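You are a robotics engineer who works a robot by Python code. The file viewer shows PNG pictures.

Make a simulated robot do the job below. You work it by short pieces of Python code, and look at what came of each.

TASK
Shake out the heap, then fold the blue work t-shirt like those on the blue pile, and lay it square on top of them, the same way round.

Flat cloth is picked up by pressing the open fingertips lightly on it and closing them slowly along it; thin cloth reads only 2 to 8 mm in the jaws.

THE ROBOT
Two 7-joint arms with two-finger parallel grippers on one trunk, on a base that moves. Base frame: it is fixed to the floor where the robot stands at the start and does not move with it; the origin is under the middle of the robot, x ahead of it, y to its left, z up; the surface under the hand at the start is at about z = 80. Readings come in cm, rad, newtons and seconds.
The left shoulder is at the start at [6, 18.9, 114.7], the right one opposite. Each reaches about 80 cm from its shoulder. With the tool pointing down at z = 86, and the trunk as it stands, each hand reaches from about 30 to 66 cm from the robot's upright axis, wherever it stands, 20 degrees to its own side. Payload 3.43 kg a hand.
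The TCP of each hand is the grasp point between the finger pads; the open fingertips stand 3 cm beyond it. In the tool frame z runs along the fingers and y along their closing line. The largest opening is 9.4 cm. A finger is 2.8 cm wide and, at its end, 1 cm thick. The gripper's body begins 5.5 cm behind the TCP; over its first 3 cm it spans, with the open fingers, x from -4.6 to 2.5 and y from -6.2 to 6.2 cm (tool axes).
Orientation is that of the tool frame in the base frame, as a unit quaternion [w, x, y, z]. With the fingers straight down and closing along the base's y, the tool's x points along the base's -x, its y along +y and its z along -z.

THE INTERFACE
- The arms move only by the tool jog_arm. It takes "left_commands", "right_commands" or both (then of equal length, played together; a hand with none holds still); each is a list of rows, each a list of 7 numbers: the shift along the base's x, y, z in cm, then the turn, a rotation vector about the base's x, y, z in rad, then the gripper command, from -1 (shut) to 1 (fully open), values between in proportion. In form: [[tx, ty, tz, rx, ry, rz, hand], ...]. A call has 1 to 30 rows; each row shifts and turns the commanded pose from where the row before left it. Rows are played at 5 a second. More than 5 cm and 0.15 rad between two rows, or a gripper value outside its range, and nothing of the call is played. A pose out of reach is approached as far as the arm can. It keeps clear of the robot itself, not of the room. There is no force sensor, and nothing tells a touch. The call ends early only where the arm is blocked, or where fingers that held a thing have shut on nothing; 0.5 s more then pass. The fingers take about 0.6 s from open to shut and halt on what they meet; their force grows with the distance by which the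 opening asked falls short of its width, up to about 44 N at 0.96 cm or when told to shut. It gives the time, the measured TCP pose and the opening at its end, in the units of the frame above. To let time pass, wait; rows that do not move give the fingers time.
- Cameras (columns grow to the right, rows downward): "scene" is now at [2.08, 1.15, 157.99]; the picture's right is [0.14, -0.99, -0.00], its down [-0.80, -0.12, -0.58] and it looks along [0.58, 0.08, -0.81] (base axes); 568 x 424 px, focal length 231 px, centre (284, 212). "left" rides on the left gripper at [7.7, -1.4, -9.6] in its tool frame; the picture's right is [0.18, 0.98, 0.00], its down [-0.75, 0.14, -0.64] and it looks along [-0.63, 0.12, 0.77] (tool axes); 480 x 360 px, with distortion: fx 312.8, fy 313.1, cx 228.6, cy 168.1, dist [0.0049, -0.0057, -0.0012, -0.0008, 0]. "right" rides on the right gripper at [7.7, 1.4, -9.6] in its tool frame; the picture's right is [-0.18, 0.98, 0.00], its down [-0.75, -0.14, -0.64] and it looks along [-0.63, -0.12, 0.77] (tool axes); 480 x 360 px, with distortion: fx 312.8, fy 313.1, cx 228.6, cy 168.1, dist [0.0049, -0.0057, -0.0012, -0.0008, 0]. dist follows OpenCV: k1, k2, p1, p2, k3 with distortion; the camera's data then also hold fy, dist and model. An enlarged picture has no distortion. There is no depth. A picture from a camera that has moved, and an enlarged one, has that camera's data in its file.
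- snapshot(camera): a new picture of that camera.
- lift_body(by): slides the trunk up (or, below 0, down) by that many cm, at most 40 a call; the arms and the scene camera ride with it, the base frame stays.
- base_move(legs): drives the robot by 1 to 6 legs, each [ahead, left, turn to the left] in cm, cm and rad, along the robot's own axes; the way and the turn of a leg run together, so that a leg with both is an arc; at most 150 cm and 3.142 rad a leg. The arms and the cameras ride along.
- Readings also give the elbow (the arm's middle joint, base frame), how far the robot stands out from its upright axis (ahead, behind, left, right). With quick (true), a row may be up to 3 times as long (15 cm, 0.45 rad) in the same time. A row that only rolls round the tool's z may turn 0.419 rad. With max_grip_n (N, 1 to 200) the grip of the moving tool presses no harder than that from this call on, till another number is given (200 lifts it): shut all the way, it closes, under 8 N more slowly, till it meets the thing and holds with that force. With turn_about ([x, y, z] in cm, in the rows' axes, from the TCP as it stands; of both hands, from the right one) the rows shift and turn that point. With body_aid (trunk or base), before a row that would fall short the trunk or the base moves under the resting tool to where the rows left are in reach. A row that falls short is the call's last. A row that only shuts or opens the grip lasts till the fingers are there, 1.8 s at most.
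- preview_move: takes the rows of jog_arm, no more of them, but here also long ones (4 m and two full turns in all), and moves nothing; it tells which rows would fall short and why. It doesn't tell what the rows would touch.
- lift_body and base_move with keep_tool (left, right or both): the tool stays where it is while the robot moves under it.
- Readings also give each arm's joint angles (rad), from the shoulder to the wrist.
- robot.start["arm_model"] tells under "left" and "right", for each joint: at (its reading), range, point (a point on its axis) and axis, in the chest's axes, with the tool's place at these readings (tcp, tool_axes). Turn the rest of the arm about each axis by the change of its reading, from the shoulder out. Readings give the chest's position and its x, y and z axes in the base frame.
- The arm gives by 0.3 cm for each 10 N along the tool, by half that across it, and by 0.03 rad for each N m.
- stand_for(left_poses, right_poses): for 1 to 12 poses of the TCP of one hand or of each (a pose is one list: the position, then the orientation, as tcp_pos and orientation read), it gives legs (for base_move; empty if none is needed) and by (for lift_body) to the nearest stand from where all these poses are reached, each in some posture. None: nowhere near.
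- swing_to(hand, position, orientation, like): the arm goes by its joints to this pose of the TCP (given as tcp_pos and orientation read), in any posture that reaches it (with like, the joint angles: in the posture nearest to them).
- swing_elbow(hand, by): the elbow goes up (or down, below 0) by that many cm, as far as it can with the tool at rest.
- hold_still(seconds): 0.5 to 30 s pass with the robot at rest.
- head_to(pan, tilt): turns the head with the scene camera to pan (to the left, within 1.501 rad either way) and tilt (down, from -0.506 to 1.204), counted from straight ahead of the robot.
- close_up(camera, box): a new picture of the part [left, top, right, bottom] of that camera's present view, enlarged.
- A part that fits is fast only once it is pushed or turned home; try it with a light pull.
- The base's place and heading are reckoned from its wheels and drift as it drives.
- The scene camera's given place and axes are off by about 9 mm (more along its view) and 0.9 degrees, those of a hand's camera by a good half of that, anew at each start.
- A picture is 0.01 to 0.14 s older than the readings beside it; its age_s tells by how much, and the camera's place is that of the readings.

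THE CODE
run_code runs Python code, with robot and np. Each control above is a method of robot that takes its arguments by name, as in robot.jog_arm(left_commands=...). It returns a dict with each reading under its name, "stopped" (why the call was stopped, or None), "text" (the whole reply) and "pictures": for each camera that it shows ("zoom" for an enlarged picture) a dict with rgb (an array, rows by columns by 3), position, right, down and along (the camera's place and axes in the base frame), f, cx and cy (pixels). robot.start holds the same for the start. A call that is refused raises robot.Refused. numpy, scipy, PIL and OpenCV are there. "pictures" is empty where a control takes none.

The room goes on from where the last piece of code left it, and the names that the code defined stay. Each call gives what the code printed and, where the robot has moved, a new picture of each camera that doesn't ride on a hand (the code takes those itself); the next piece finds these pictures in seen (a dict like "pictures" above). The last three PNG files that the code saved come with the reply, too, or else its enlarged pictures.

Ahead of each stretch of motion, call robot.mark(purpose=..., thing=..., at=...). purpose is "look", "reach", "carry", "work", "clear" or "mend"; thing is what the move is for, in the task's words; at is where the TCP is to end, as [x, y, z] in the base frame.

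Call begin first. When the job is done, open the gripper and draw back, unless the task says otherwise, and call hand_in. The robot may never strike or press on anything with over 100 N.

Request:
begin()

```text
The code runs in /workdir/runs/start0.
time_s: 0.0
left_tcp_pos: [38.1, 15.62, 111.78]
left_orientation: [-0.004, -0.003, 1.0, -0.002]
left_opening: 9.41
left_joint angles: [-0.099, 0.08, 0.152, 1.96, 0.005, 0.958, 0.101]
left_elbow: [14.2, 18.1, 145.22]
right_tcp_pos: [32.49, -13.39, 108.52]
right_orientation: [0.002, -0.003, 1.0, 0.003]
right_opening: 9.41
right_joint angles: [-0.201, -0.024, 0.168, 2.217, 0.007, 0.777, 0.192]
right_elbow: [11.19, -17.8, 145.81]
trunk travel left (down, up): [-71.9, 27.1]
robot x, y, heading: [-0.42, 0.19, -0.001]
stands out: [43.0, 23.0, 26.0, 27.0]
chest position: [0.09, 0.01, 114.68]
chest axes: [[1.0, 0.0, -0.0008], [0.0, 1.0, 0.0], [0.0008, 0.0, 1.0]]
head pan, tilt: [0.143, 0.946]
at 0 s; pictures: scene
```

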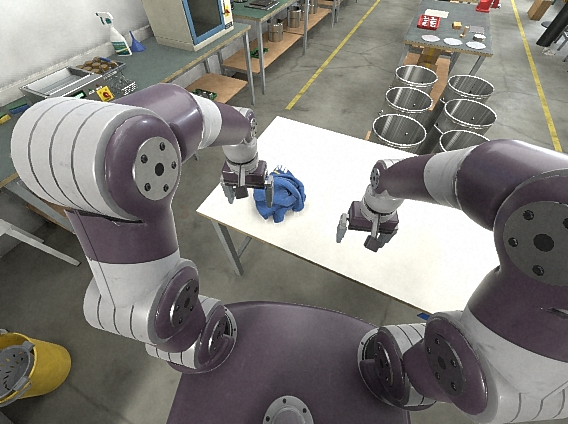

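```python
from PIL import Image
import cv2, json
print(robot.start.keys())
print(robot.start['arm_model'])
def save(p,name,s=1):
    im=Image.fromarray(p['rgb'].astype(np.uint8))
    if s!=1: im=im.resize((im.width*s,im.height*s),Image.LANCZOS)
    im.save(name)
r=robot.snapshot(camera='left'); L0=r['pictures']['left']; save(L0,'l.png',2)
r=robot.snapshot(camera='right'); R0=r['pictures']['right']; save(R0,'r.png',2)
r=robot.close_up(camera='scene',box=[180,100,520,354]); save(r['pictures']['zoom'],'z.png')
print({k:v for k,v in r['pictures']['zoom'].items() if k!='rgb'}, r['pictures']['zoom']['rgb'].shape)
print({k:v for k,v in L0.items() if k!='rgb'})
```

```text
dict_keys(['stopped', 'text', 'time_s', 'left_tcp_pos', 'left_orientation', 'left_opening', 'left_joint angles', 'left_elbow', 'right_tcp_pos', 'right_orientation', 'right_opening', 'right_joint angles', 'right_elbow', 'trunk travel left (down, up)', 'robot x, y, heading', 'stands out', 'chest position', 'chest axes', 'head pan, tilt', 'pictures', 'arm_model'])
{'left': {'at': [-0.09913, 0.07976, 0.15097, 1.95931, 0.00489, 0.95801, 0.10105], 'range': [[-2.25147, 2.25147], [-0.31416, 2.70526], [-0.45379, 1.65806], [0.03491, 2.56563], [-2.86234, 2.86234], [-2.00713, 0.95993], [-3.00197, 3.00197]], 'point': [[5.91, 18.88, -9.95], [5.9, 18.88, 0.05], [7.15, 18.75, 15.87], [14.11, 18.06, 30.54], [23.13, 17.16, 28.35], [38.04, 15.68, 17.68], [38.0, 15.66, 10.68]], 'axis': [[-0.0008, 0.0, 1.0], [0.099, 0.9951, 0.0001], [0.099, 0.9951, 0.0001], [0.099, 0.9951, 0.0001], [-0.8108, 0.0806, 0.5798], [0.0962, 0.9954, -0.0038], [0.006, 0.0033, 1.0]], 'slides': [False, False, False, False, False, False, False], 'tcp': [37.92, 15.61, -2.82], 'tool_axes': [[-1.0, -0.0047, 0.006], [-0.0047, 1.0, -0.0033], [-0.006, -0.0033, -1.0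]]}, 'right': {'at': [-0.20106, -0.02391, 0.16738, 2.21604, 0.00628, 0.77632, 0.19181], 'range': [[-2.25147, 2.25147], [-0.31416, 2.70526], [-0.45379, 1.65806], [0.03491, 2.56563], [-2.86234, 2.86234], [-2.00713, 0.95993], [-3.00197, 3.00197]], 'point': [[5.91, -18.89, -9.96], [5.9, -18.89, 0.04], [5.52, -18.96, 15.92], [11.09, -17.83, 31.14], [19.49, -16.11, 27.45], [32.2, -13.52, 14.41], [32.24, -13.49, 7.41]], 'axis': [[0.0008, 0.0, -1.0], [-0.1998, 0.9798, -0.0001], [-0.1998, 0.9798, -0.0001], [-0.1998, 0.9798, -0.0001], [0.6911, 0.1408, -0.7089], [-0.1954, 0.9807, 0.0043], [0.0055, 0.0055, -1.0]], 'slides': [False, False, False, False, False, False, False], 'tcp': [32.31, -13.41, -6.09], 'tool_axes': [[-1.0, -0.0048, -0.0055], [-0.0048, 1.0, 0.0054], [0.0055, 0.0055, -1.0]]}}
{'position': array([  2.08,   1.15, 157.99]), 'right': array([ 1.431e-01, -9.897e-01, -1.000e-04]), 'down': array([-0.8037, -0.1162, -0.5836]), 'along': array([ 0.5776,  0.0836, -0.812 ]), 'f': 385.6, 'cx': 173.8, 'cy': 187.0, 'age_s': 0.082} (424, 568, 3)
{'position': array([ 30.55,  14.09, 121.54]), 'right': array([-0.1875,  0.9822, -0.0021]), 'down': array([0.7572, 0.1459, 0.6366]), 'along': array([ 0.6257,  0.1178, -0.7711]), 'f': 312.8, 'cx': 228.6, 'cy': 168.1, 'fy': 313.1, 'dist': array([ 0.0049, -0.0057, -0.0012, -0.0008,  0.    ]), 'model': 'radial', 'age_s': 0.083}
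at 0 s; pictures: l.png, r.png, z.png
```

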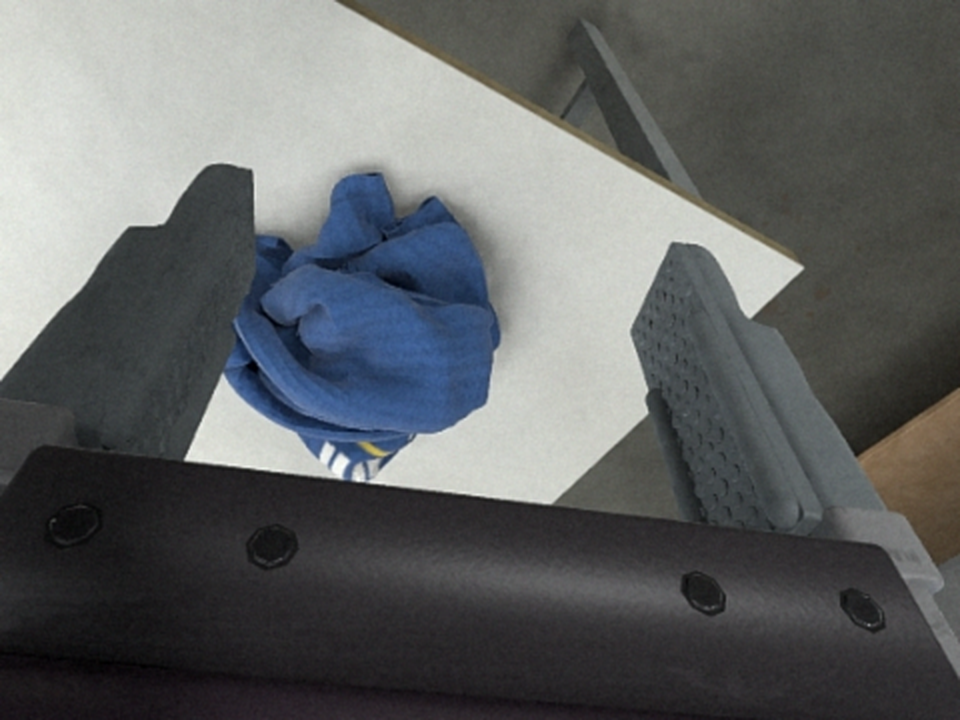

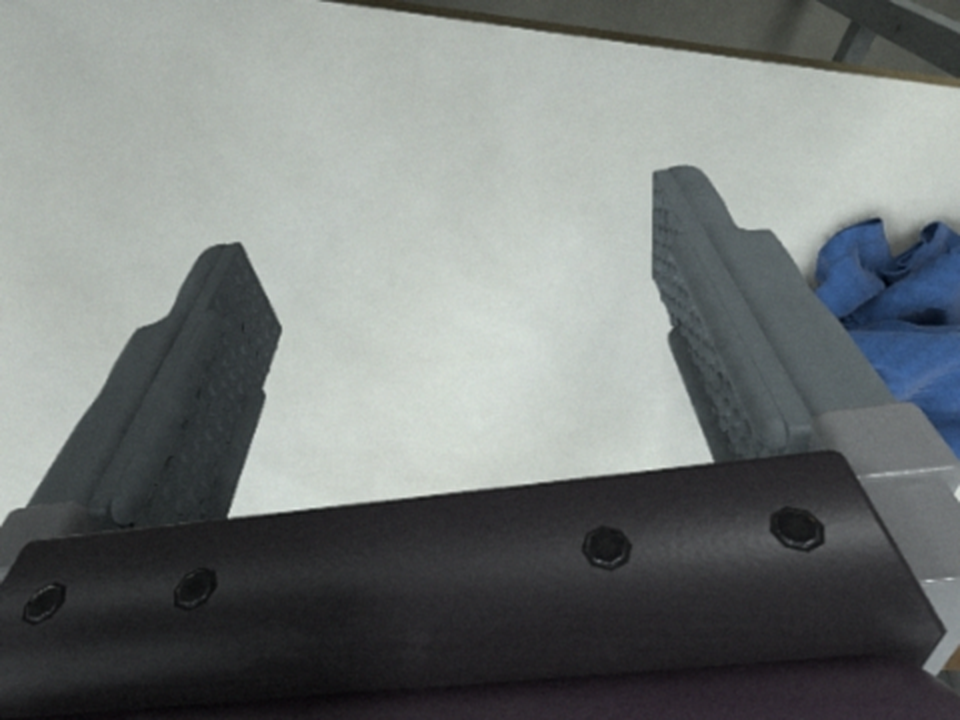

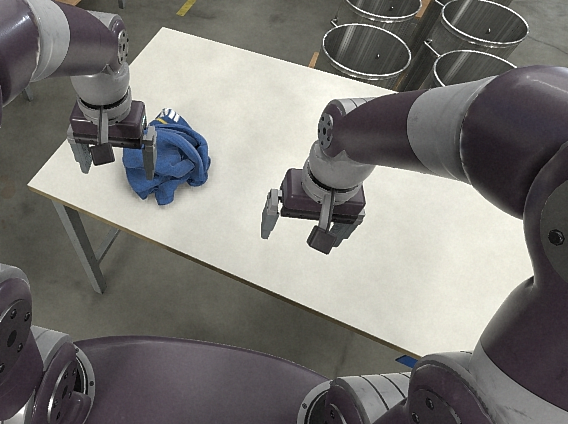

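```python
def ray(p,u,v):
    x=(u-p['cx'])/p['f']; y=(v-p['cy'])/p.get('fy',p['f'])
    d=np.array(p['along'])+x*np.array(p['right'])+y*np.array(p['down'])
    return d/np.linalg.norm(d)
def px(p,u,v,z=80):
    d=ray(p,u,v); o=np.array(p['position']); t=(z-o[2])/d[2]
    return o+t*d
def proj(p,P):
    d=np.array(P,float)-np.array(p['position'])
    a=d@np.array(p['along'])
    return np.array([p['cx']+p['f']*(d@np.array(p['right']))/a, p['cy']+p.get('fy',p['f'])*(d@np.array(p['down']))/a])
S0=robot.start['pictures']['scene']
for uv in [(196,210),(278,117),(420,309),(370,141),(280,196)]:
    print(uv,px(S0,*uv).round(1))
print(px(L0,803/2,267/2),px(L0,340/2,0),px(L0,553/2,502/2))
robot.mark(purpose='look',thing='blue pile',at=[32.5,-13.4,108.5])
r=robot.head_to(pan=-0.75,tilt=0.9)
print(r['text'])
```

```text
(196, 210) [53.3 45.8 80. ]
(278, 117) [125.4  22.6  80. ]
(420, 309) [ 26.  -39.3  80. ]
(370, 141) [110.3 -29.6  80. ]
(280, 196) [65.8 12.1 80. ]
[52.16192886 45.86763847 80.        ] [40.04524231  8.69301499 80.        ] [85.49903749 35.23231782 80.        ]
time_s: 1.6
left_tcp_pos: [38.09, 15.61, 111.81]
left_orientation: [-0.004, -0.003, 1.0, -0.002]
left_opening: 9.41
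left_joint angles: [-0.099, 0.08, 0.15, 1.958, 0.005, 0.96, 0.101]
left_elbow: [14.2, 18.1, 145.22]
right_tcp_pos: [32.48, -13.41, 108.55]
right_orientation: [0.002, -0.003, 1.0, 0.003]
right_opening: 9.41
right_joint angles: [-0.201, -0.024, 0.168, 2.215, 0.007, 0.778, 0.192]
right_elbow: [11.19, -17.8, 145.81]
trunk travel left (down, up): [-71.9, 27.1]
robot x, y, heading: [-0.42, 0.19, -0.001]
stands out: [43.0, 23.0, 26.0, 27.0]
chest position: [0.09, 0.01, 114.68]
chest axes: [[1.0, 0.0, -0.0008], [0.0, 1.0, 0.0], [0.0008, 0.0, 1.0]]
head pan, tilt: [-0.749, 0.899]
at 2 s; pictures: scene
```

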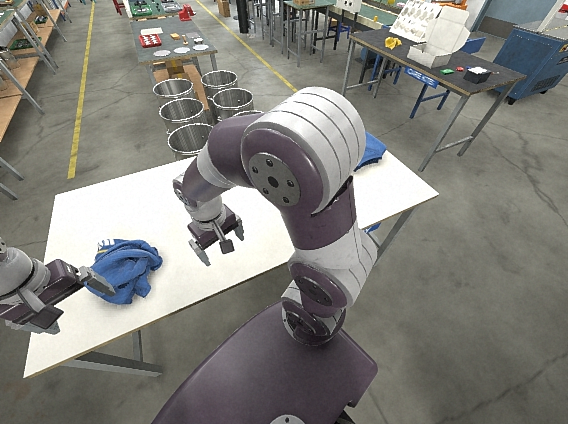

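```python
S1=seen['scene']
for uv in [(24,376),(55,194),(439,194),(386,149),(370,150),(383,146),(378,162),(125,268)]:
    print(uv,px(S1,*uv).round(1))
r=robot.close_up(camera='scene',box=[330,110,450,200]); save(r['pictures']['zoom'],'z.png')
r=robot.close_up(camera='scene',box=[70,220,190,310]); save(r['pictures']['zoom'],'z2.png')
```

```text
(24, 376) [52.3 44.1 80. ]
(55, 194) [125.5  22.1  80. ]
(439, 194) [   4.8 -107.8   80. ]
(386, 149) [  39.9 -119.8   80. ]
(370, 150) [  45.4 -112.5   80. ]
(383, 146) [  42.6 -120.9   80. ]
(378, 162) [  36.7 -106.9   80. ]
(125, 268) [66.1 11.9 80. ]
at 2 s; pictures: z.png, z2.png
```

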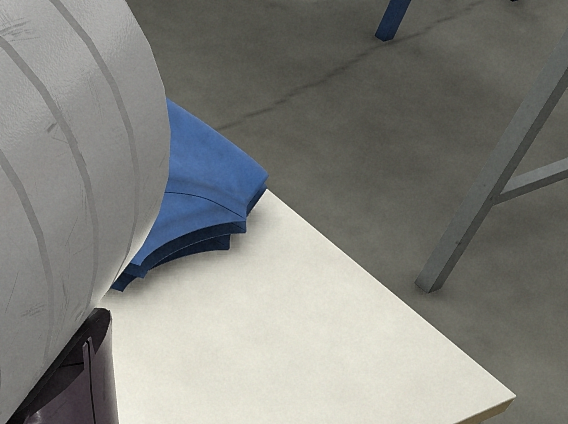

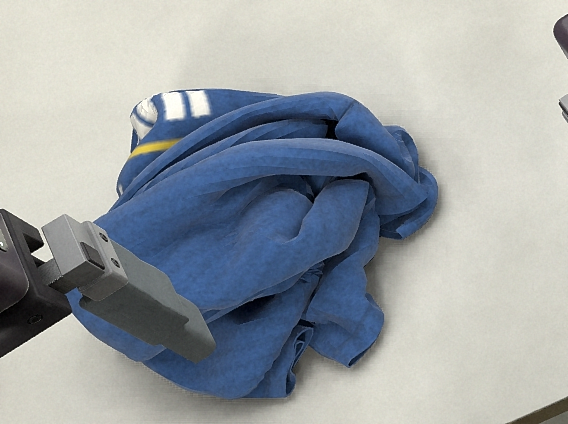

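```python
print(px(S0,290,302,105), px(S0,290,302,110))
robot.mark(purpose='reach',thing='heap (blue work t-shirt)',at=[50,7,111.8])
r=robot.base_move(legs=[[8,4,-0.303]])
print(r['text'])
```

```text
[ 15.7528054    1.79343704 105.        ] [ 14.46267467   1.73272398 110.        ]
time_s: 3.4
left_tcp_pos: [49.65, 6.03, 111.77]
left_orientation: [-0.005, 0.151, 0.989, -0.001]
left_opening: 9.41
left_joint angles: [-0.099, 0.08, 0.15, 1.958, 0.005, 0.96, 0.101]
left_elbow: [27.6, 15.62, 145.2]
right_tcp_pos: [35.51, -19.97, 108.51]
right_orientation: [0.001, 0.15, 0.989, 0.003]
right_opening: 9.41
right_joint angles: [-0.201, -0.023, 0.168, 2.215, 0.007, 0.778, 0.192]
right_elbow: [13.8, -17.73, 145.8]
trunk travel left (down, up): [-71.9, 27.1]
robot x, y, heading: [9.07, 2.38, -0.31]
stands out: [43.0, 25.0, 26.0, 27.0]
chest position: [8.7, 2.65, 114.68]
chest axes: [[0.9532, -0.3022, -0.0014], [0.3022, 0.9532, -0.0002], [0.0014, -0.0002, 1.0]]
head pan, tilt: [-0.749, 0.899]
at 3 s; pictures: scene
```

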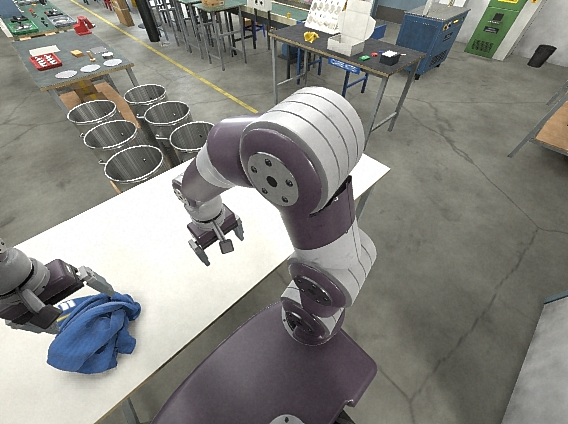

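```python
from scipy.spatial.transform import Rotation as Rot
TH=-0.303
RT=Rot.from_euler('z',TH)
def T2B(p): return RT.apply(np.array(p,float))
def B2T(p): return RT.inv().apply(np.array(p,float))
def pxT(p,u,v,z=80): return B2T(px(p,u,v,z))
S2=seen['scene']
for uv in [(390,169),(364,154),(110,410),(200,335),(0,252),(170,174),(95,335)]:
    print(uv,pxT(S2,*uv).round(1))
print(B2T([9.07,2.38,0]))
r=robot.close_up(camera='scene',box=[30,280,160,380]); Z=r['pictures']['zoom']; save(Z,'z.png',2)
r=robot.snapshot(camera='left'); L1=r['pictures']['left']; save(L1,'l.png',2)
r=robot.snapshot(camera='right'); R1=r['pictures']['right']; save(R1,'r.png',2)
```

```text
(390, 169) [  36.5 -101.6   80. ]
(364, 154) [  52.6 -102.2   80. ]
(110, 410) [36.1 34.1 80. ]
(200, 335) [35.6  8.2 80. ]
(0, 252) [112.6  48.9  80. ]
(170, 174) [109.4 -18.3  80. ]
(95, 335) [57.4 31.5 80. ]
[7.94666585 4.97793148 0.        ]
at 3 s; pictures: z.png, l.png, r.png
```

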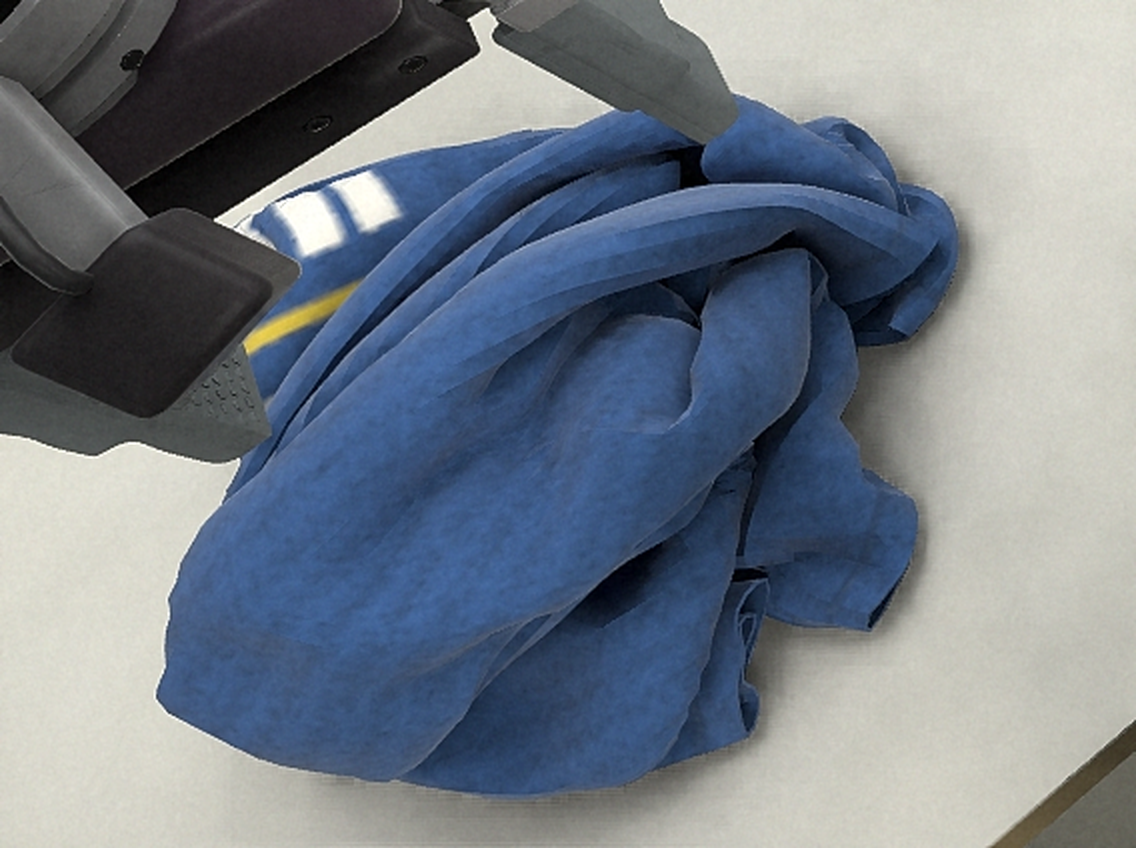

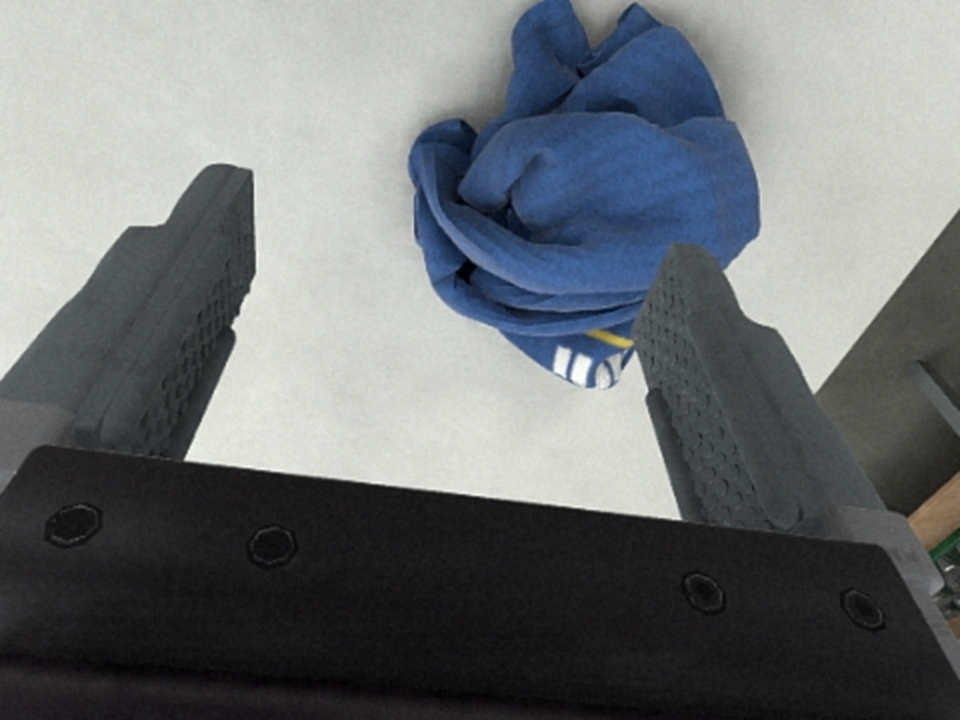

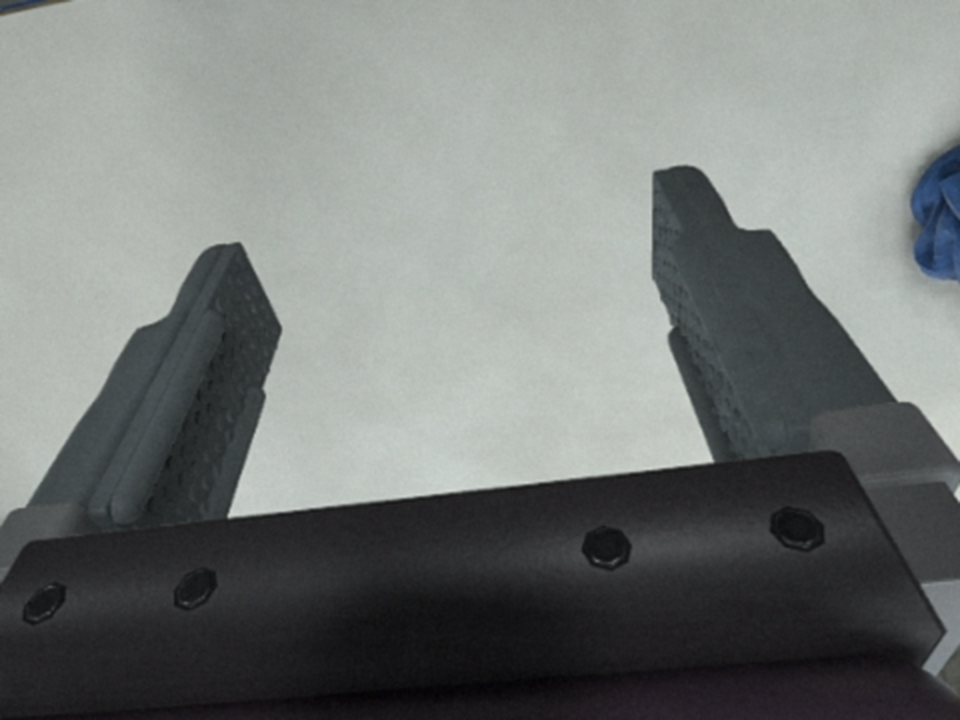

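```python
def enh(p,name,s=2,g=0.7):
    a=p['rgb'].astype(np.float32)/255
    a=np.clip(a**g*1.1,0,1)
    im=Image.fromarray((a*255).astype(np.uint8)); im=im.resize((im.width*s,im.height*s),Image.LANCZOS); im.save(name)
r=robot.close_up(camera='left',box=[195,0,395,150]); ZL=r['pictures']['zoom']; enh(ZL,'l.png',2)
r=robot.close_up(camera='scene',box=[85,320,155,380]); Z2=r['pictures']['zoom']; enh(Z2,'z.png',2)
```

```text
at 3 s; pictures: l.png, z.png
```

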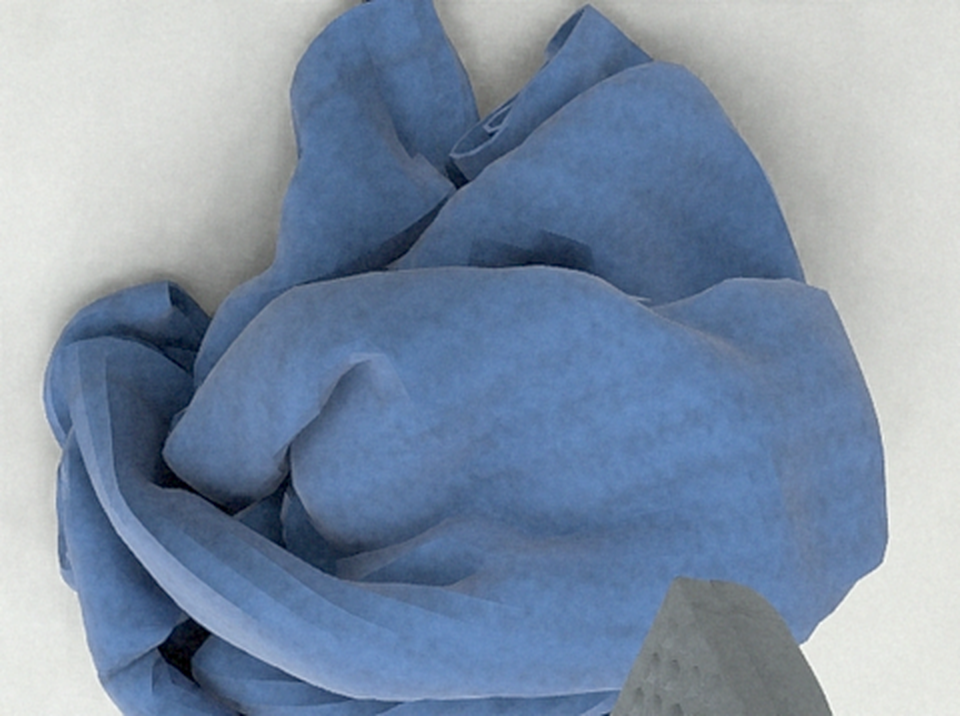

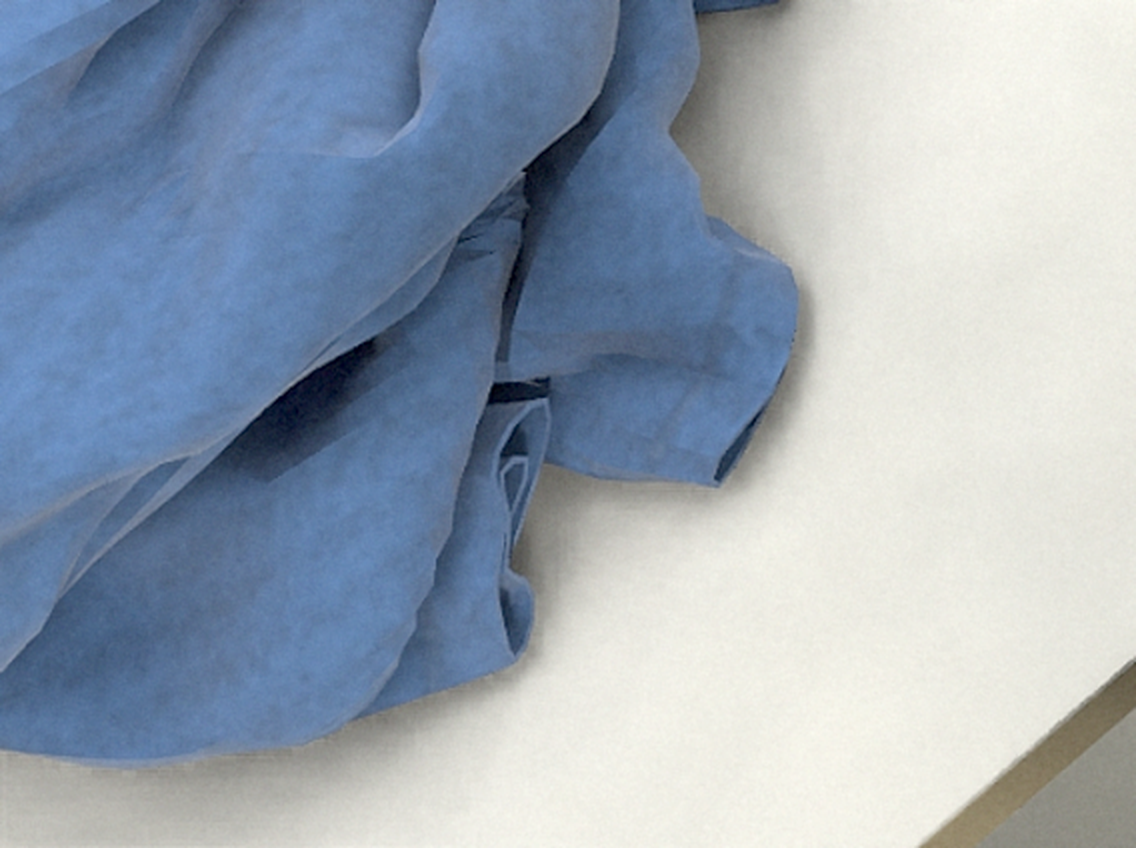

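```python
def tri(*obs):
    A=np.zeros((3,3));b=np.zeros(3)
    for p,u,v in obs:
        d=ray(p,u,v);o=np.array(p['position']);M=np.eye(3)-np.outer(d,d);A+=M;b+=M@o
    X=np.linalg.solve(A,b)
    e=[np.linalg.norm(np.cross(X-np.array(p['position']),ray(p,u,v))) for p,u,v in obs]
    return B2T(X).round(1),np.round(e,2)
print('cuffA corner',tri((Z2,718/2,485/2),(L0,382/2,173/2)), pxT(Z2,718/2,485/2,80.5), pxT(L0,382/2,173/2,80.5))
print('cuffA other',pxT(Z2,795/2,270/2,81),pxT(L0,335/2,185/2,81),pxT(ZL,295/2,75/2,81))
print('cuffA root',pxT(Z2,545/2,460/2,80.5),pxT(Z2,700/2,180/2,81))
print('cuffB corner',tri((Z2,515/2,660/2),(ZL,588/2,5/2),(L0,435/2,196/2)))
print('cuffB other',tri((Z2,548/2,398/2),(ZL,450/2,155/2)))
print('top',tri((Z2,378/2,155/2),(ZL,355/2,355/2)))
print('left corner',tri((Z,158/2,697/2),(ZL,885/2,560/2)))
print('table corner',tri((S0,196,210),(L0,803/2,267/2),(S1,24,376)))

R0M=Rot.from_matrix(np.diag([-1.,1,-1]))
def ori(yaw=0,pitch=0,spin=0):
    # yaw: heading of the lean in the table frame; pitch: fingers lean toward that heading; spin: about the fingers (ccw from above when down)
    return Rot.from_euler('z',TH+np.radians(yaw))*Rot.from_euler('y',-np.radians(pitch))*Rot.from_euler('z',np.radians(spin))*R0M
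def q2R(q): return Rot.from_quat([q[1],q[2],q[3],q[0]])
def R2q(R):
    q=R.as_quat(); return [q[3],q[0],q[1],q[2]]
ST={}
def sync(r,hands=('left','right')):
    for h in hands:
        g=ST.get(h,{}).get('g',1.0)
        ST[h]={'p':B2T(r[h+'_tcp_pos']),'R':q2R(r[h+'_orientation']),'g':g}
last=robot.hold_still(seconds=0.5) if False else None
print(r.keys())
```

```text
cuffA corner (array([47.7, 27.6, 73.7]), array([0.18, 0.18])) [44.68843006 25.33757883 80.5       ] [44.30883051 26.85705874 80.5       ]
cuffA other [47.26681786 22.50217944 81.        ] [46.45462091 24.26398829 81.        ] [47.0954839  24.11446317 81.        ]
cuffA root [47.56116563 27.75670583 80.5       ] [50.36665353 23.30846732 81.        ]
cuffB corner (array([44.9, 30.9, 78.9]), array([0.88, 0.56, 0.36]))
cuffB other (array([48.8, 28.2, 79.9]), array([0.66, 0.66]))
top (array([51.6, 26. , 87.2]), array([0.23, 0.23]))
left corner (array([51.3, 37.1, 92.8]), array([0.55, 0.55]))
table corner (array([35.2, 55.8, 83.8]), array([0.77, 0.2 , 0.9 ]))
dict_keys(['stopped', 'text', '7.07 times; it has an f, cx and cy of its own', 'pictures'])
at 3 s; pictures: none, as the robot has not moved
```

```python
from scipy.spatial.transform import Slerp
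def gop(w): return float(np.clip(w/9.4*2-1,-1,1))
ST={'left':{'p':B2T([49.65,6.03,111.77]),'R':q2R([-0.005,0.151,0.989,-0.001]),'g':1.0},
    'right':{'p':B2T([35.51,-19.97,108.51]),'R':q2R([0.001,0.15,0.989,0.003]),'g':1.0}}
def plan(segs,v=4.5,w=0.14):
    # segs: list of dict(left=(p,R,g), right=(p,R,g), n=rows, v=cm per row); None keeps
    cur={h:dict(ST[h]) for h in ST}; rows={'left':[],'right':[]}; used=set(); states=[]
    for s in segs:
        tg={}; n=s.get('n',1)
        for h in cur:
            t=s.get(h)
            if t is None: tg[h]=dict(cur[h]); continue
            used.add(h)
            t=list(t)+[None]*(3-len(t))
            tg[h]={'p':cur[h]['p'] if t[0] is None else np.array(t[0],float),'R':cur[h]['R'] if t[1] is None else t[1],'g':cur[h]['g'] if t[2] is None else t[2]}
            n=max(n,int(np.ceil(np.linalg.norm(tg[h]['p']-cur[h]['p'])/s.get('v',v)-1e-6)),int(np.ceil((tg[h]['R']*cur[h]['R'].inv()).magnitude()/s.get('w',w)-1e-6)))
        for i in range(1,n+1):
            st={}
            for h in cur:
                dp=T2B(tg[h]['p']-cur[h]['p'])/n; rv=(tg[h]['R']*cur[h]['R'].inv()).as_rotvec()/n
                g=cur[h]['g']+(tg[h]['g']-cur[h]['g'])*i/n
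                rows[h].append([*map(float,dp),*map(float,rv),float(np.clip(g,-1,1))])
                st[h]={'p':cur[h]['p']+(tg[h]['p']-cur[h]['p'])*i/n,'R':Rot.from_rotvec(rv*i)*cur[h]['R'],'g':g}
            states.append(st)
        cur=tg
    return {h+'_commands':rows[h] for h in used},states
def show(r):
    for h in ('left','right'):
        p=B2T(r[h+'_tcp_pos']); R=q2R(r[h+'_orientation'])
        print(h,'T',p.round(2),'err',(p-ST[h]['p']).round(2),'rot err %.3f'%(R*ST[h]['R'].inv()).magnitude(),'open',r[h+'_opening'],'q',np.round(r[h+'_joint angles'],2))
    x,y,hd=r['robot x, y, heading']
    print('base T',B2T([x,y,0])[:2].round(1),'hd %.3f'%(hd-TH),'chest z',r['chest position'][2],'t',r['time_s'],'stopped',r['stopped'])
def prev(segs,**k):
    kw,st=plan(segs,**k); n=len(st)
    if n>30:
        kw,st=plan([{**s,'n':1,'v':400,'w':3} for s in segs])
    r=robot.preview_move(**kw); print(n,'rows:',r['text']); return r
def go(segs,v=4.5,w=0.14,**opt):
    global LAST
    kw,st=plan(segs,v,w); n=len(st)
    for i in range(0,n,30):
        r=robot.jog_arm(**{k:x[i:i+30] for k,x in kw.items()},**opt); LAST=r
        j=min(i+30,n)-1
        for h in ST: ST[h]=dict(st[j][h])
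        if r['stopped']:
            show(r); print(r['text']); sync(r); return r
    show(r); return r
def mark(purpose,thing,pT): robot.mark(purpose=purpose,thing=thing,at=[float(x) for x in T2B(pT).round(1)])
def snap(c): return robot.snapshot(camera=c)['pictures'][c]
def zoom(c,box): return robot.close_up(camera=c,box=[int(b) for b in box])['pictures']['zoom']
segs=[dict(left=([44,47,102],ori(0,0),gop(7)),right=([38,8,101],ori(25,0),gop(8))),
      dict(right=([45,24.5,94],ori(40,0),gop(6.5)))]
r=prev(segs)
```

```text
12 rows: every row is in reach
at 3 s; pictures: scene
```

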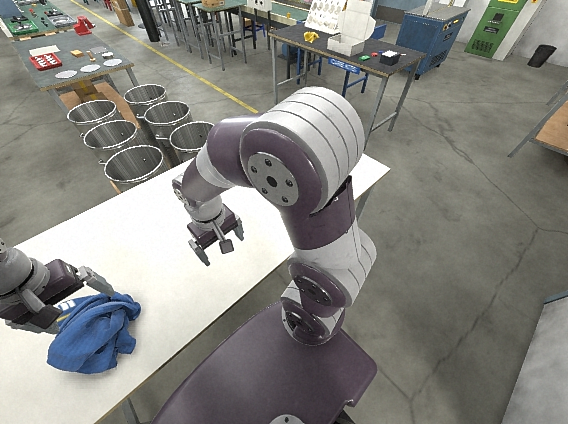

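```python
mark('reach','sleeve of the blue work t-shirt',[45,24.5,94])
r=go(segs)
R2=snap('right'); enh(R2,'r.png',2,0.8)
L2=snap('left'); enh(L2,'l.png',2,0.8)
```

```text
left T [ 43.87  47.02 102.04] err [-0.13  0.02  0.04] rot err 0.004 open 7.01 q [ 0.65  0.35  0.26  1.8   0.    0.73 -0.65]
right T [44.93 24.47 94.1 ] err [-0.07 -0.03  0.1 ] rot err 0.008 open 6.5 q [-0.89  0.87  0.13  1.33 -0.01  0.82  0.2 ]
base T [8. 5.] hd -0.007 chest z 114.69 t 7.0 stopped None
at 7 s; pictures: scene, r.png, l.png
```

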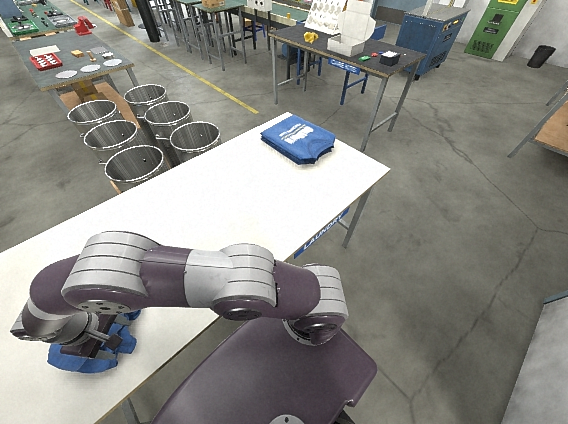

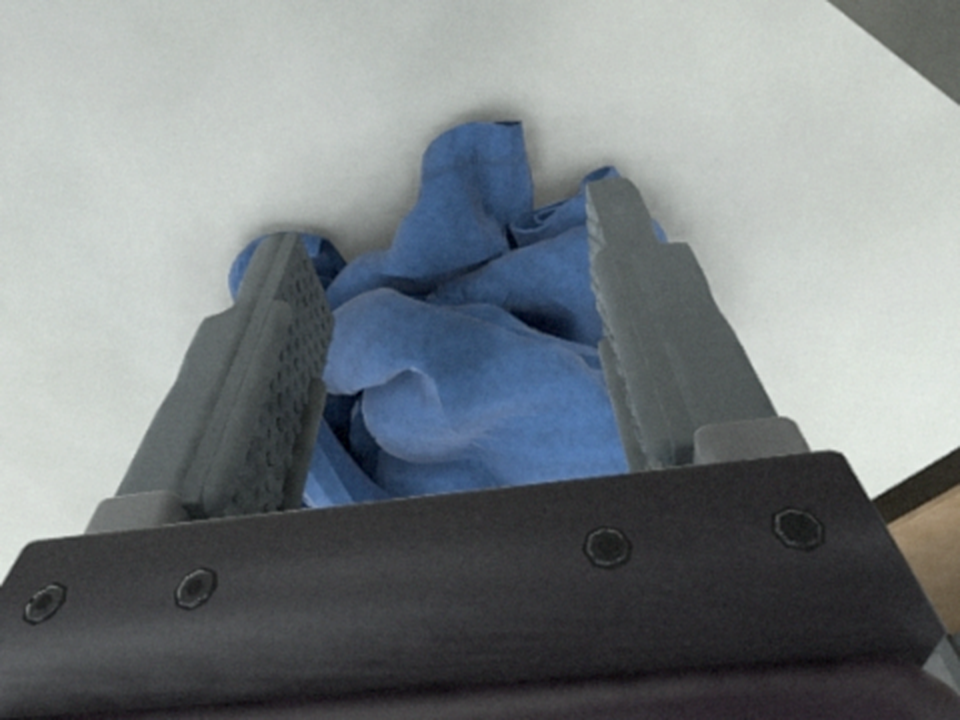

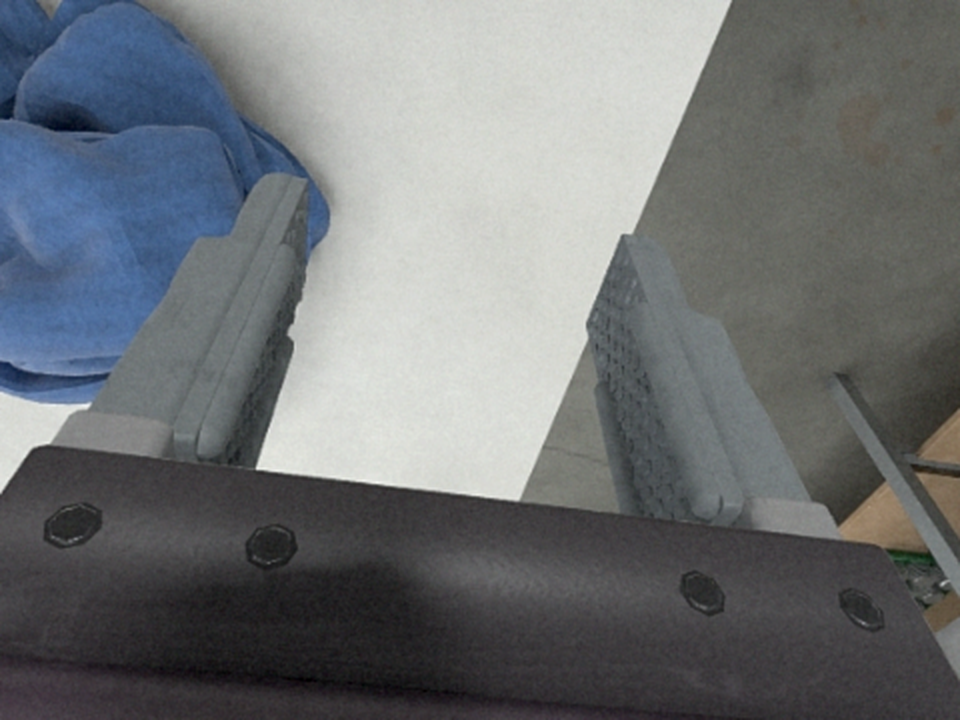

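```python
S3=seen['scene']
P1=zoom('scene',[252,106,342,173]); enh(P1,'p.png',2,0.75)
P2=zoom('scene',[285,135,340,172]); enh(P2,'p2.png',2,0.6)
print('A corner',tri((R2,522/2,122/2),(L0,382/2,173/2),(Z2,718/2,485/2)),pxT(R2,522/2,122/2,80.5))
print('A other',pxT(R2,425/2,150/2,81),pxT(R2,470/2,122/2,81),pxT(R2,533/2,205/2,80.5),pxT(R2,415/2,215/2,81))
print('B',tri((R2,612/2,167/2),(L0,435/2,196/2),(Z2,515/2,660/2)),pxT(R2,612/2,167/2,80.5),pxT(R2,512/2,228/2,82))
ZR=zoom('right',[180,40,340,160]); enh(ZR,'r.png',2,0.7)
```

```text
A corner (array([46. , 27.2, 77.3]), array([0.88, 0.13, 0.86])) [44.86849424 27.23791892 80.5       ]
A other [47.42965774 24.46086409 81.        ] [45.65728029 25.42162967 81.        ] [47.57724783 29.52372322 80.5       ] [50.10598249 25.37006394 81.        ]
B (array([44.8, 30.9, 79.6]), array([0.8 , 0.34, 1.04])) [44.65783893 31.33005218 80.5       ] [48.22084106 28.79526844 82.        ]
at 7 s; pictures: p.png, p2.png, r.png
```

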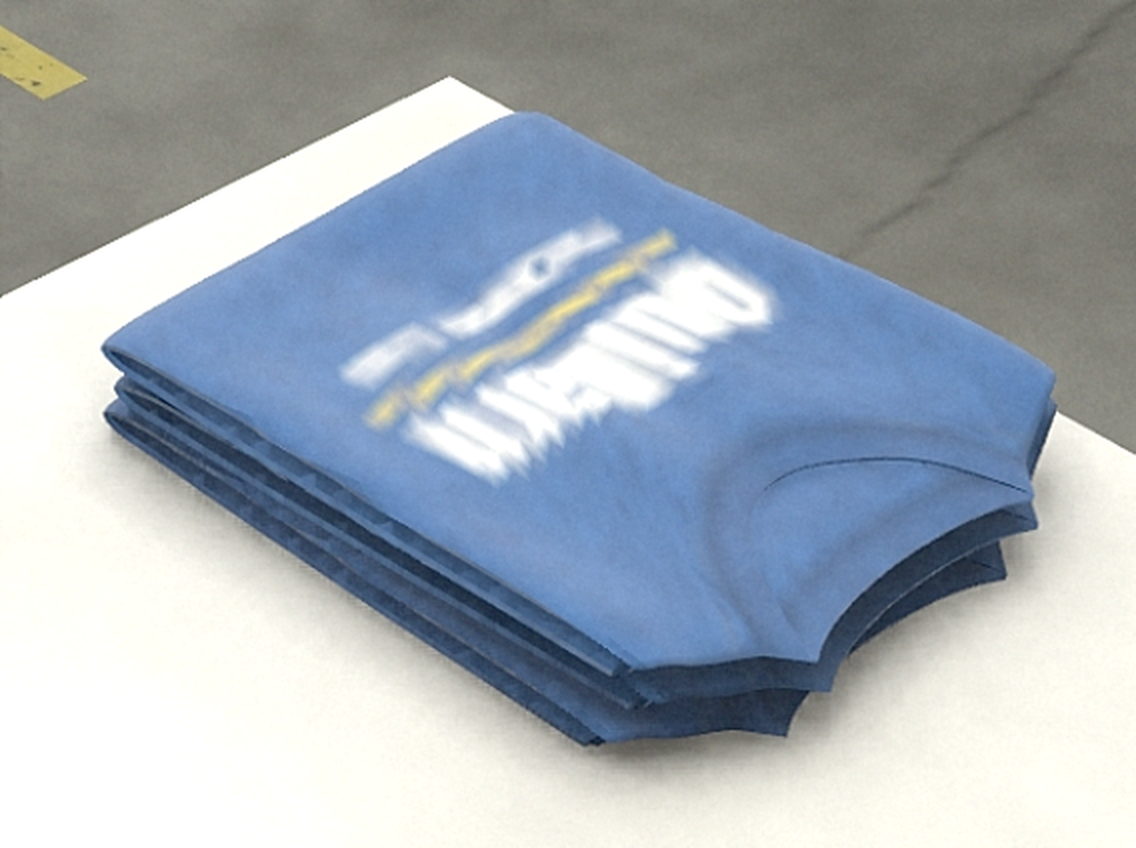

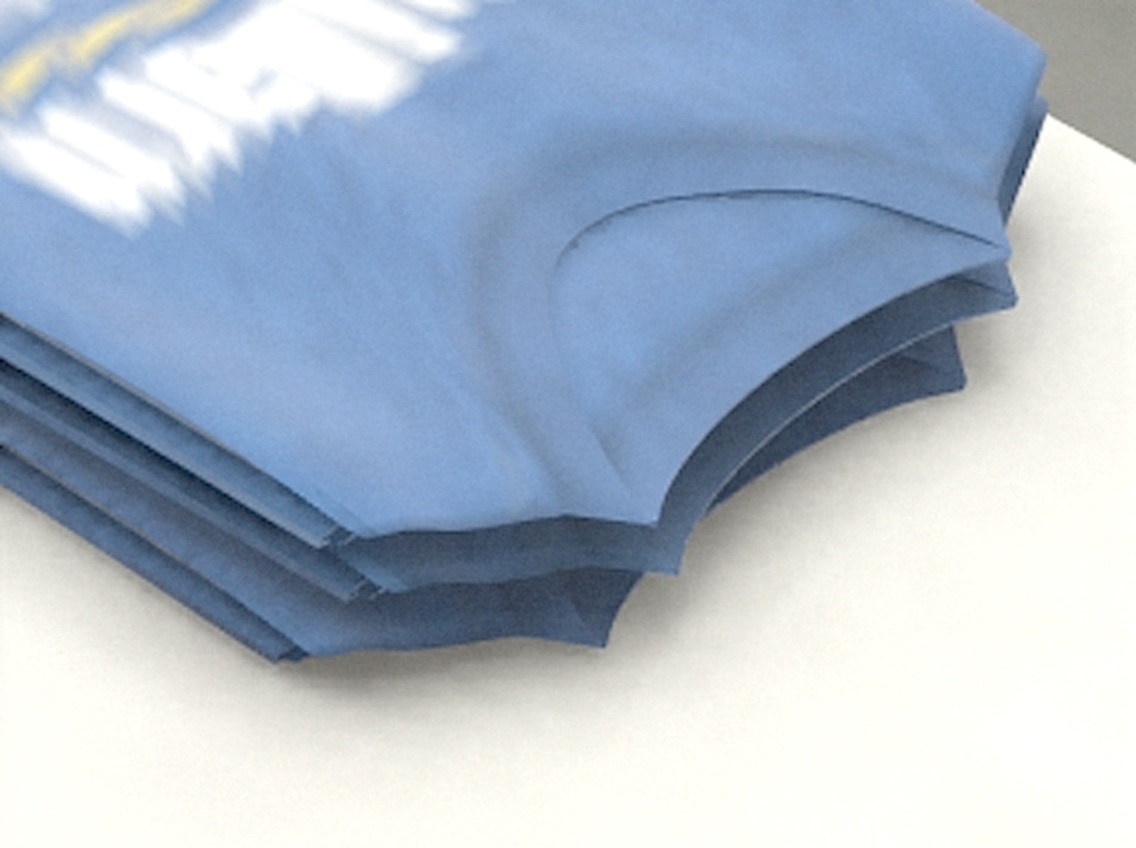

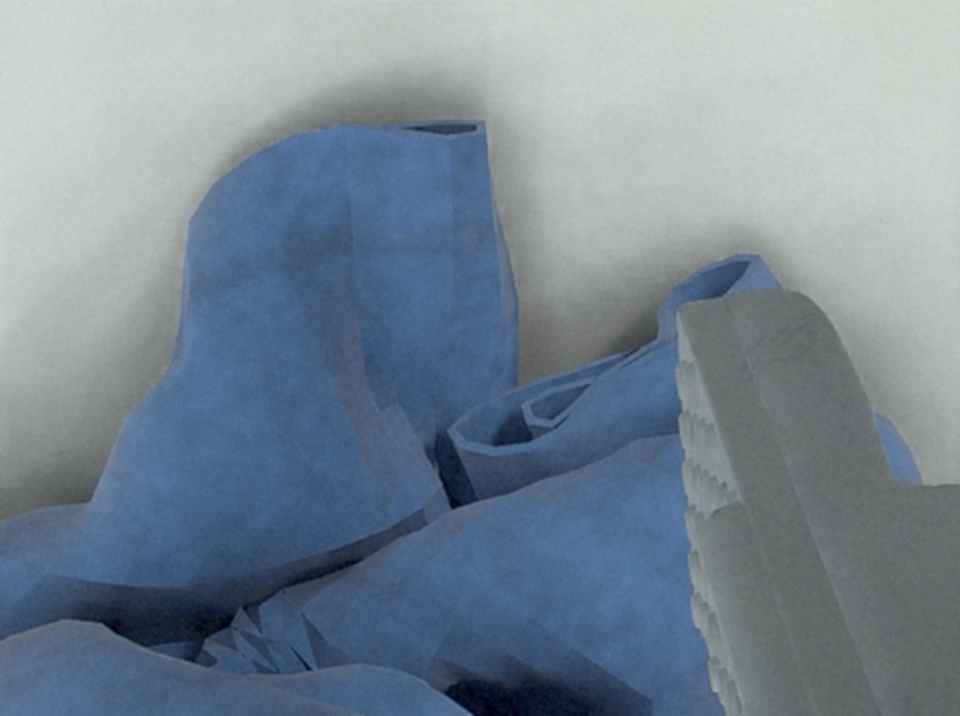

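```python
for nm,uv,z in [('far-left top',(103,347),84),('far-right top',(528,113),84),('near-right top',(1054,372),84),('collar R',(1033,490),84),('collar L',(818,661),84),('near-left top',(632,671),84),
   ('far-left bot',(105,417),80.7),('near-left bot',(592,743),80.3),('collar L bot',(785,736),81),('collar R bot',(1005,577),81),('table corner',(450,77),80),('tab edge',(1136,455),80),('print l',(490,480),84),('print r',(775,305),84),('neck front',(800,468),84)]:
    print(nm,pxT(P1,uv[0]/2,uv[1]/2,z).round(1))
P3=zoom('scene',[256,122,296,152]); enh(P3,'p.png',2,0.5)
```

```text
far-left top [101.2 -69.9  84. ]
far-right top [102.5 -97.9  84. ]
near-right top [ 70.9 -99.4  84. ]
collar R [ 66.  -91.9  84. ]
collar L [ 64.6 -76.7  84. ]
near-left top [ 69.3 -70.9  84. ]
far-left bot [100.9 -69.5  80.7]
near-left bot [ 70.3 -69.9  80.3]
collar L bot [ 64.7 -75.3  81. ]
collar R bot [ 65.2 -89.9  81. ]
table corner [ 112.9 -102.7   80. ]
tab edge [  67.7 -102.4   80. ]
print l [ 82.3 -75.6  84. ]
print r [ 82.9 -94.3  84. ]
neck front [ 73.8 -85.9  84. ]
at 7 s; pictures: p.png
```

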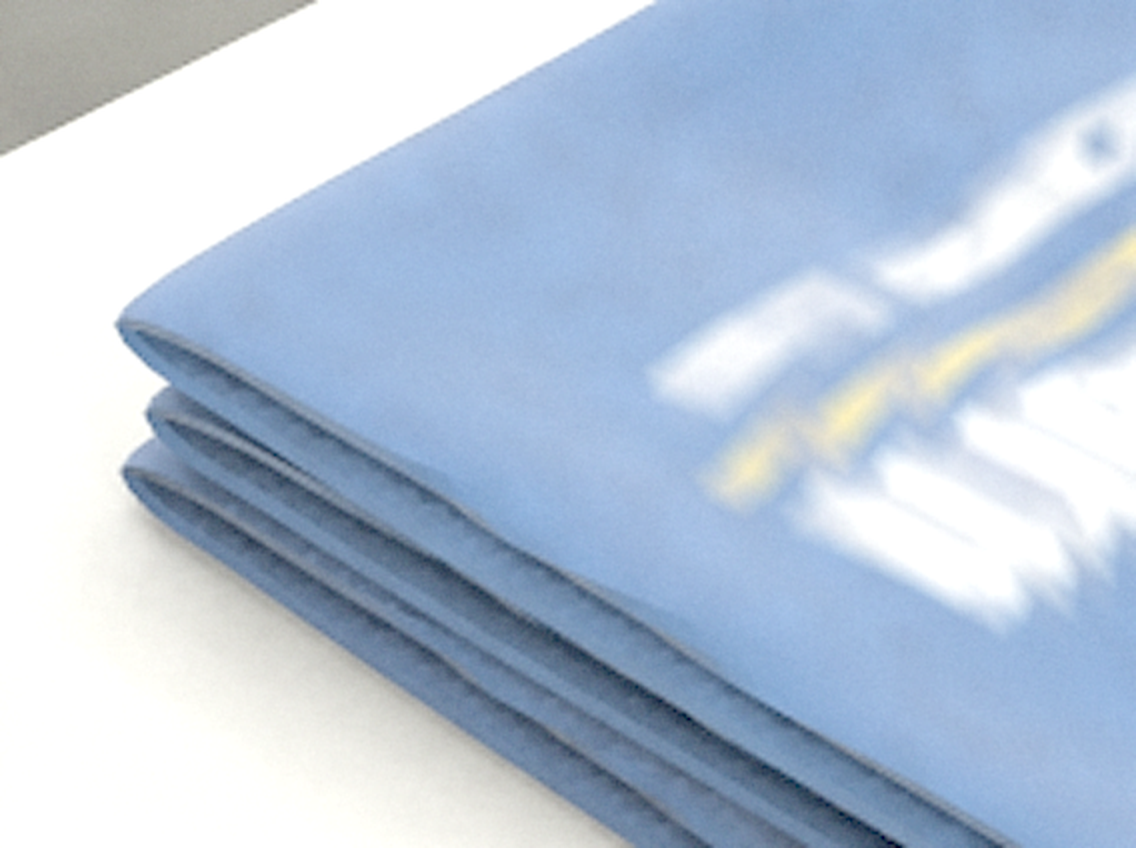

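```python
mark('reach','sleeve of the blue work t-shirt',[47.3,26.4,83.1])
r=go([dict(right=([47.1,26.2,86],ori(41,0),gop(5.2)),v=3),dict(right=([47.3,26.4,83.1],None,None),v=1.2)])
R3=snap('right'); enh(R3,'r.png',2,0.8)
```

```text
left T [ 43.88  47.04 102.03] err [-0.12  0.04  0.03] rot err 0.004 open 7.01 q [ 0.65  0.35  0.26  1.8   0.    0.73 -0.65]
right T [47.24 26.37 83.21] err [-0.06 -0.03  0.11] rot err 0.003 open 5.21 q [-0.87  1.21  0.12  1.05 -0.    0.76  0.16]
base T [8. 5.] hd -0.007 chest z 114.7 t 8.5 stopped None
at 9 s; pictures: scene, r.png
```

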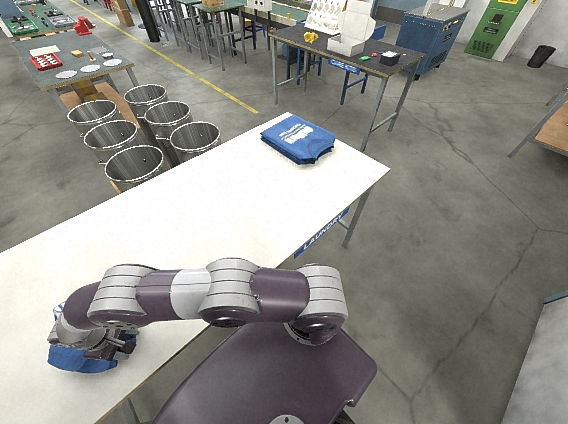

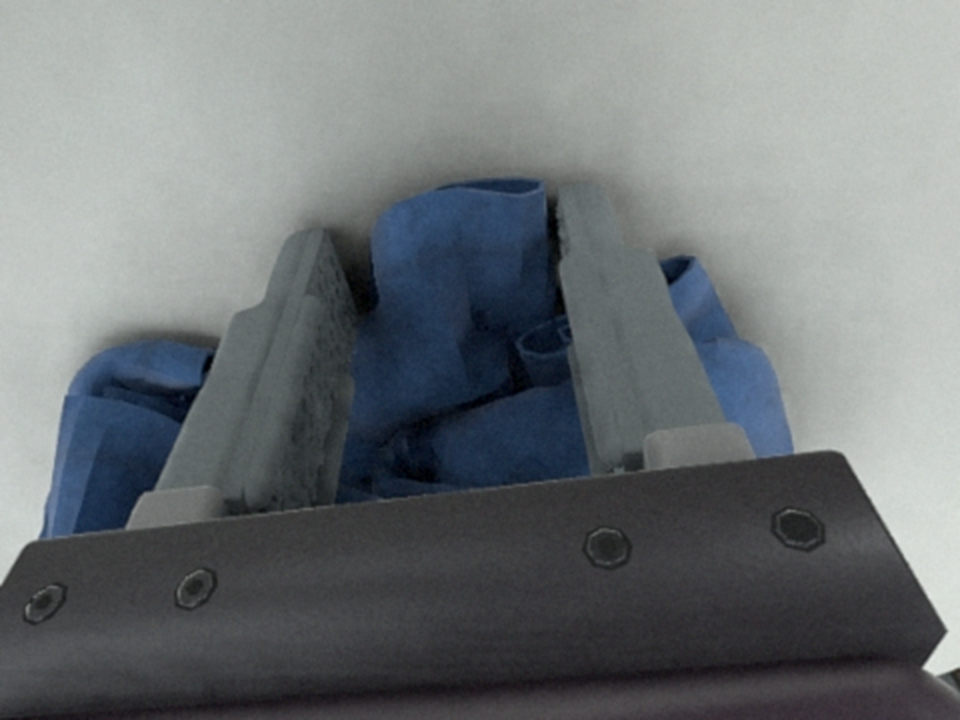

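```python
print(tri((R3,543/2,181/2),(R2,522/2,122/2)), tri((R3,693/2,257/2),(R2,612/2,167/2)))
r=go([dict(right=(None,None,-1),n=5),dict(n=1)])
mark('work','heap (shake out)',[45,12,90])
r=go([dict(right=([46.5,23,86],None,None),v=2.5),dict(right=([45,12,90],ori(30,0),None),v=3)])
r=robot.head_to(pan=0.15,tilt=1.05)
S4=r['pictures']['scene']
c=proj(S4,T2B([52,24,83])); Z=zoom('scene',[c[0]-70,c[1]-52,c[0]+70,c[1]+52]); enh(Z,'z.png',2,0.75)
```

```text
(array([45. , 27.4, 80. ]), array([0.02, 0.02])) (array([44.7, 31.4, 80.4]), array([0.02, 0.02]))
left T [ 43.88  47.04 102.03] err [-0.12  0.04  0.03] rot err 0.006 open 7.01 q [ 0.65  0.35  0.26  1.8   0.    0.73 -0.65]
right T [47.26 26.35 83.2 ] err [-0.04 -0.05  0.1 ] rot err 0.003 open 0.79 q [-0.87  1.21  0.12  1.04 -0.    0.77  0.16]
base T [8. 5.] hd -0.007 chest z 114.69 t 25.3 stopped None
left T [ 43.89  47.02 102.04] err [-0.11  0.02  0.04] rot err 0.006 open 7.01 q [ 0.65  0.35  0.26  1.8   0.    0.73 -0.65]
right T [44.88 11.97 90.04] err [-0.12 -0.03  0.04] rot err 0.004 open 0.62 q [-0.69  0.66  0.34  1.66  0.01  0.48  0.15]
base T [8. 5.] hd -0.007 chest z 114.71 t 27.0 stopped None
Traceback (most recent call last):
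  File "code13", line 7, in <module>
    S4=r['pictures']['scene']
       ~~~~~~~~~~~~~^^^^^^^^^
KeyError: 'scene'
at 29 s; pictures: scene
```

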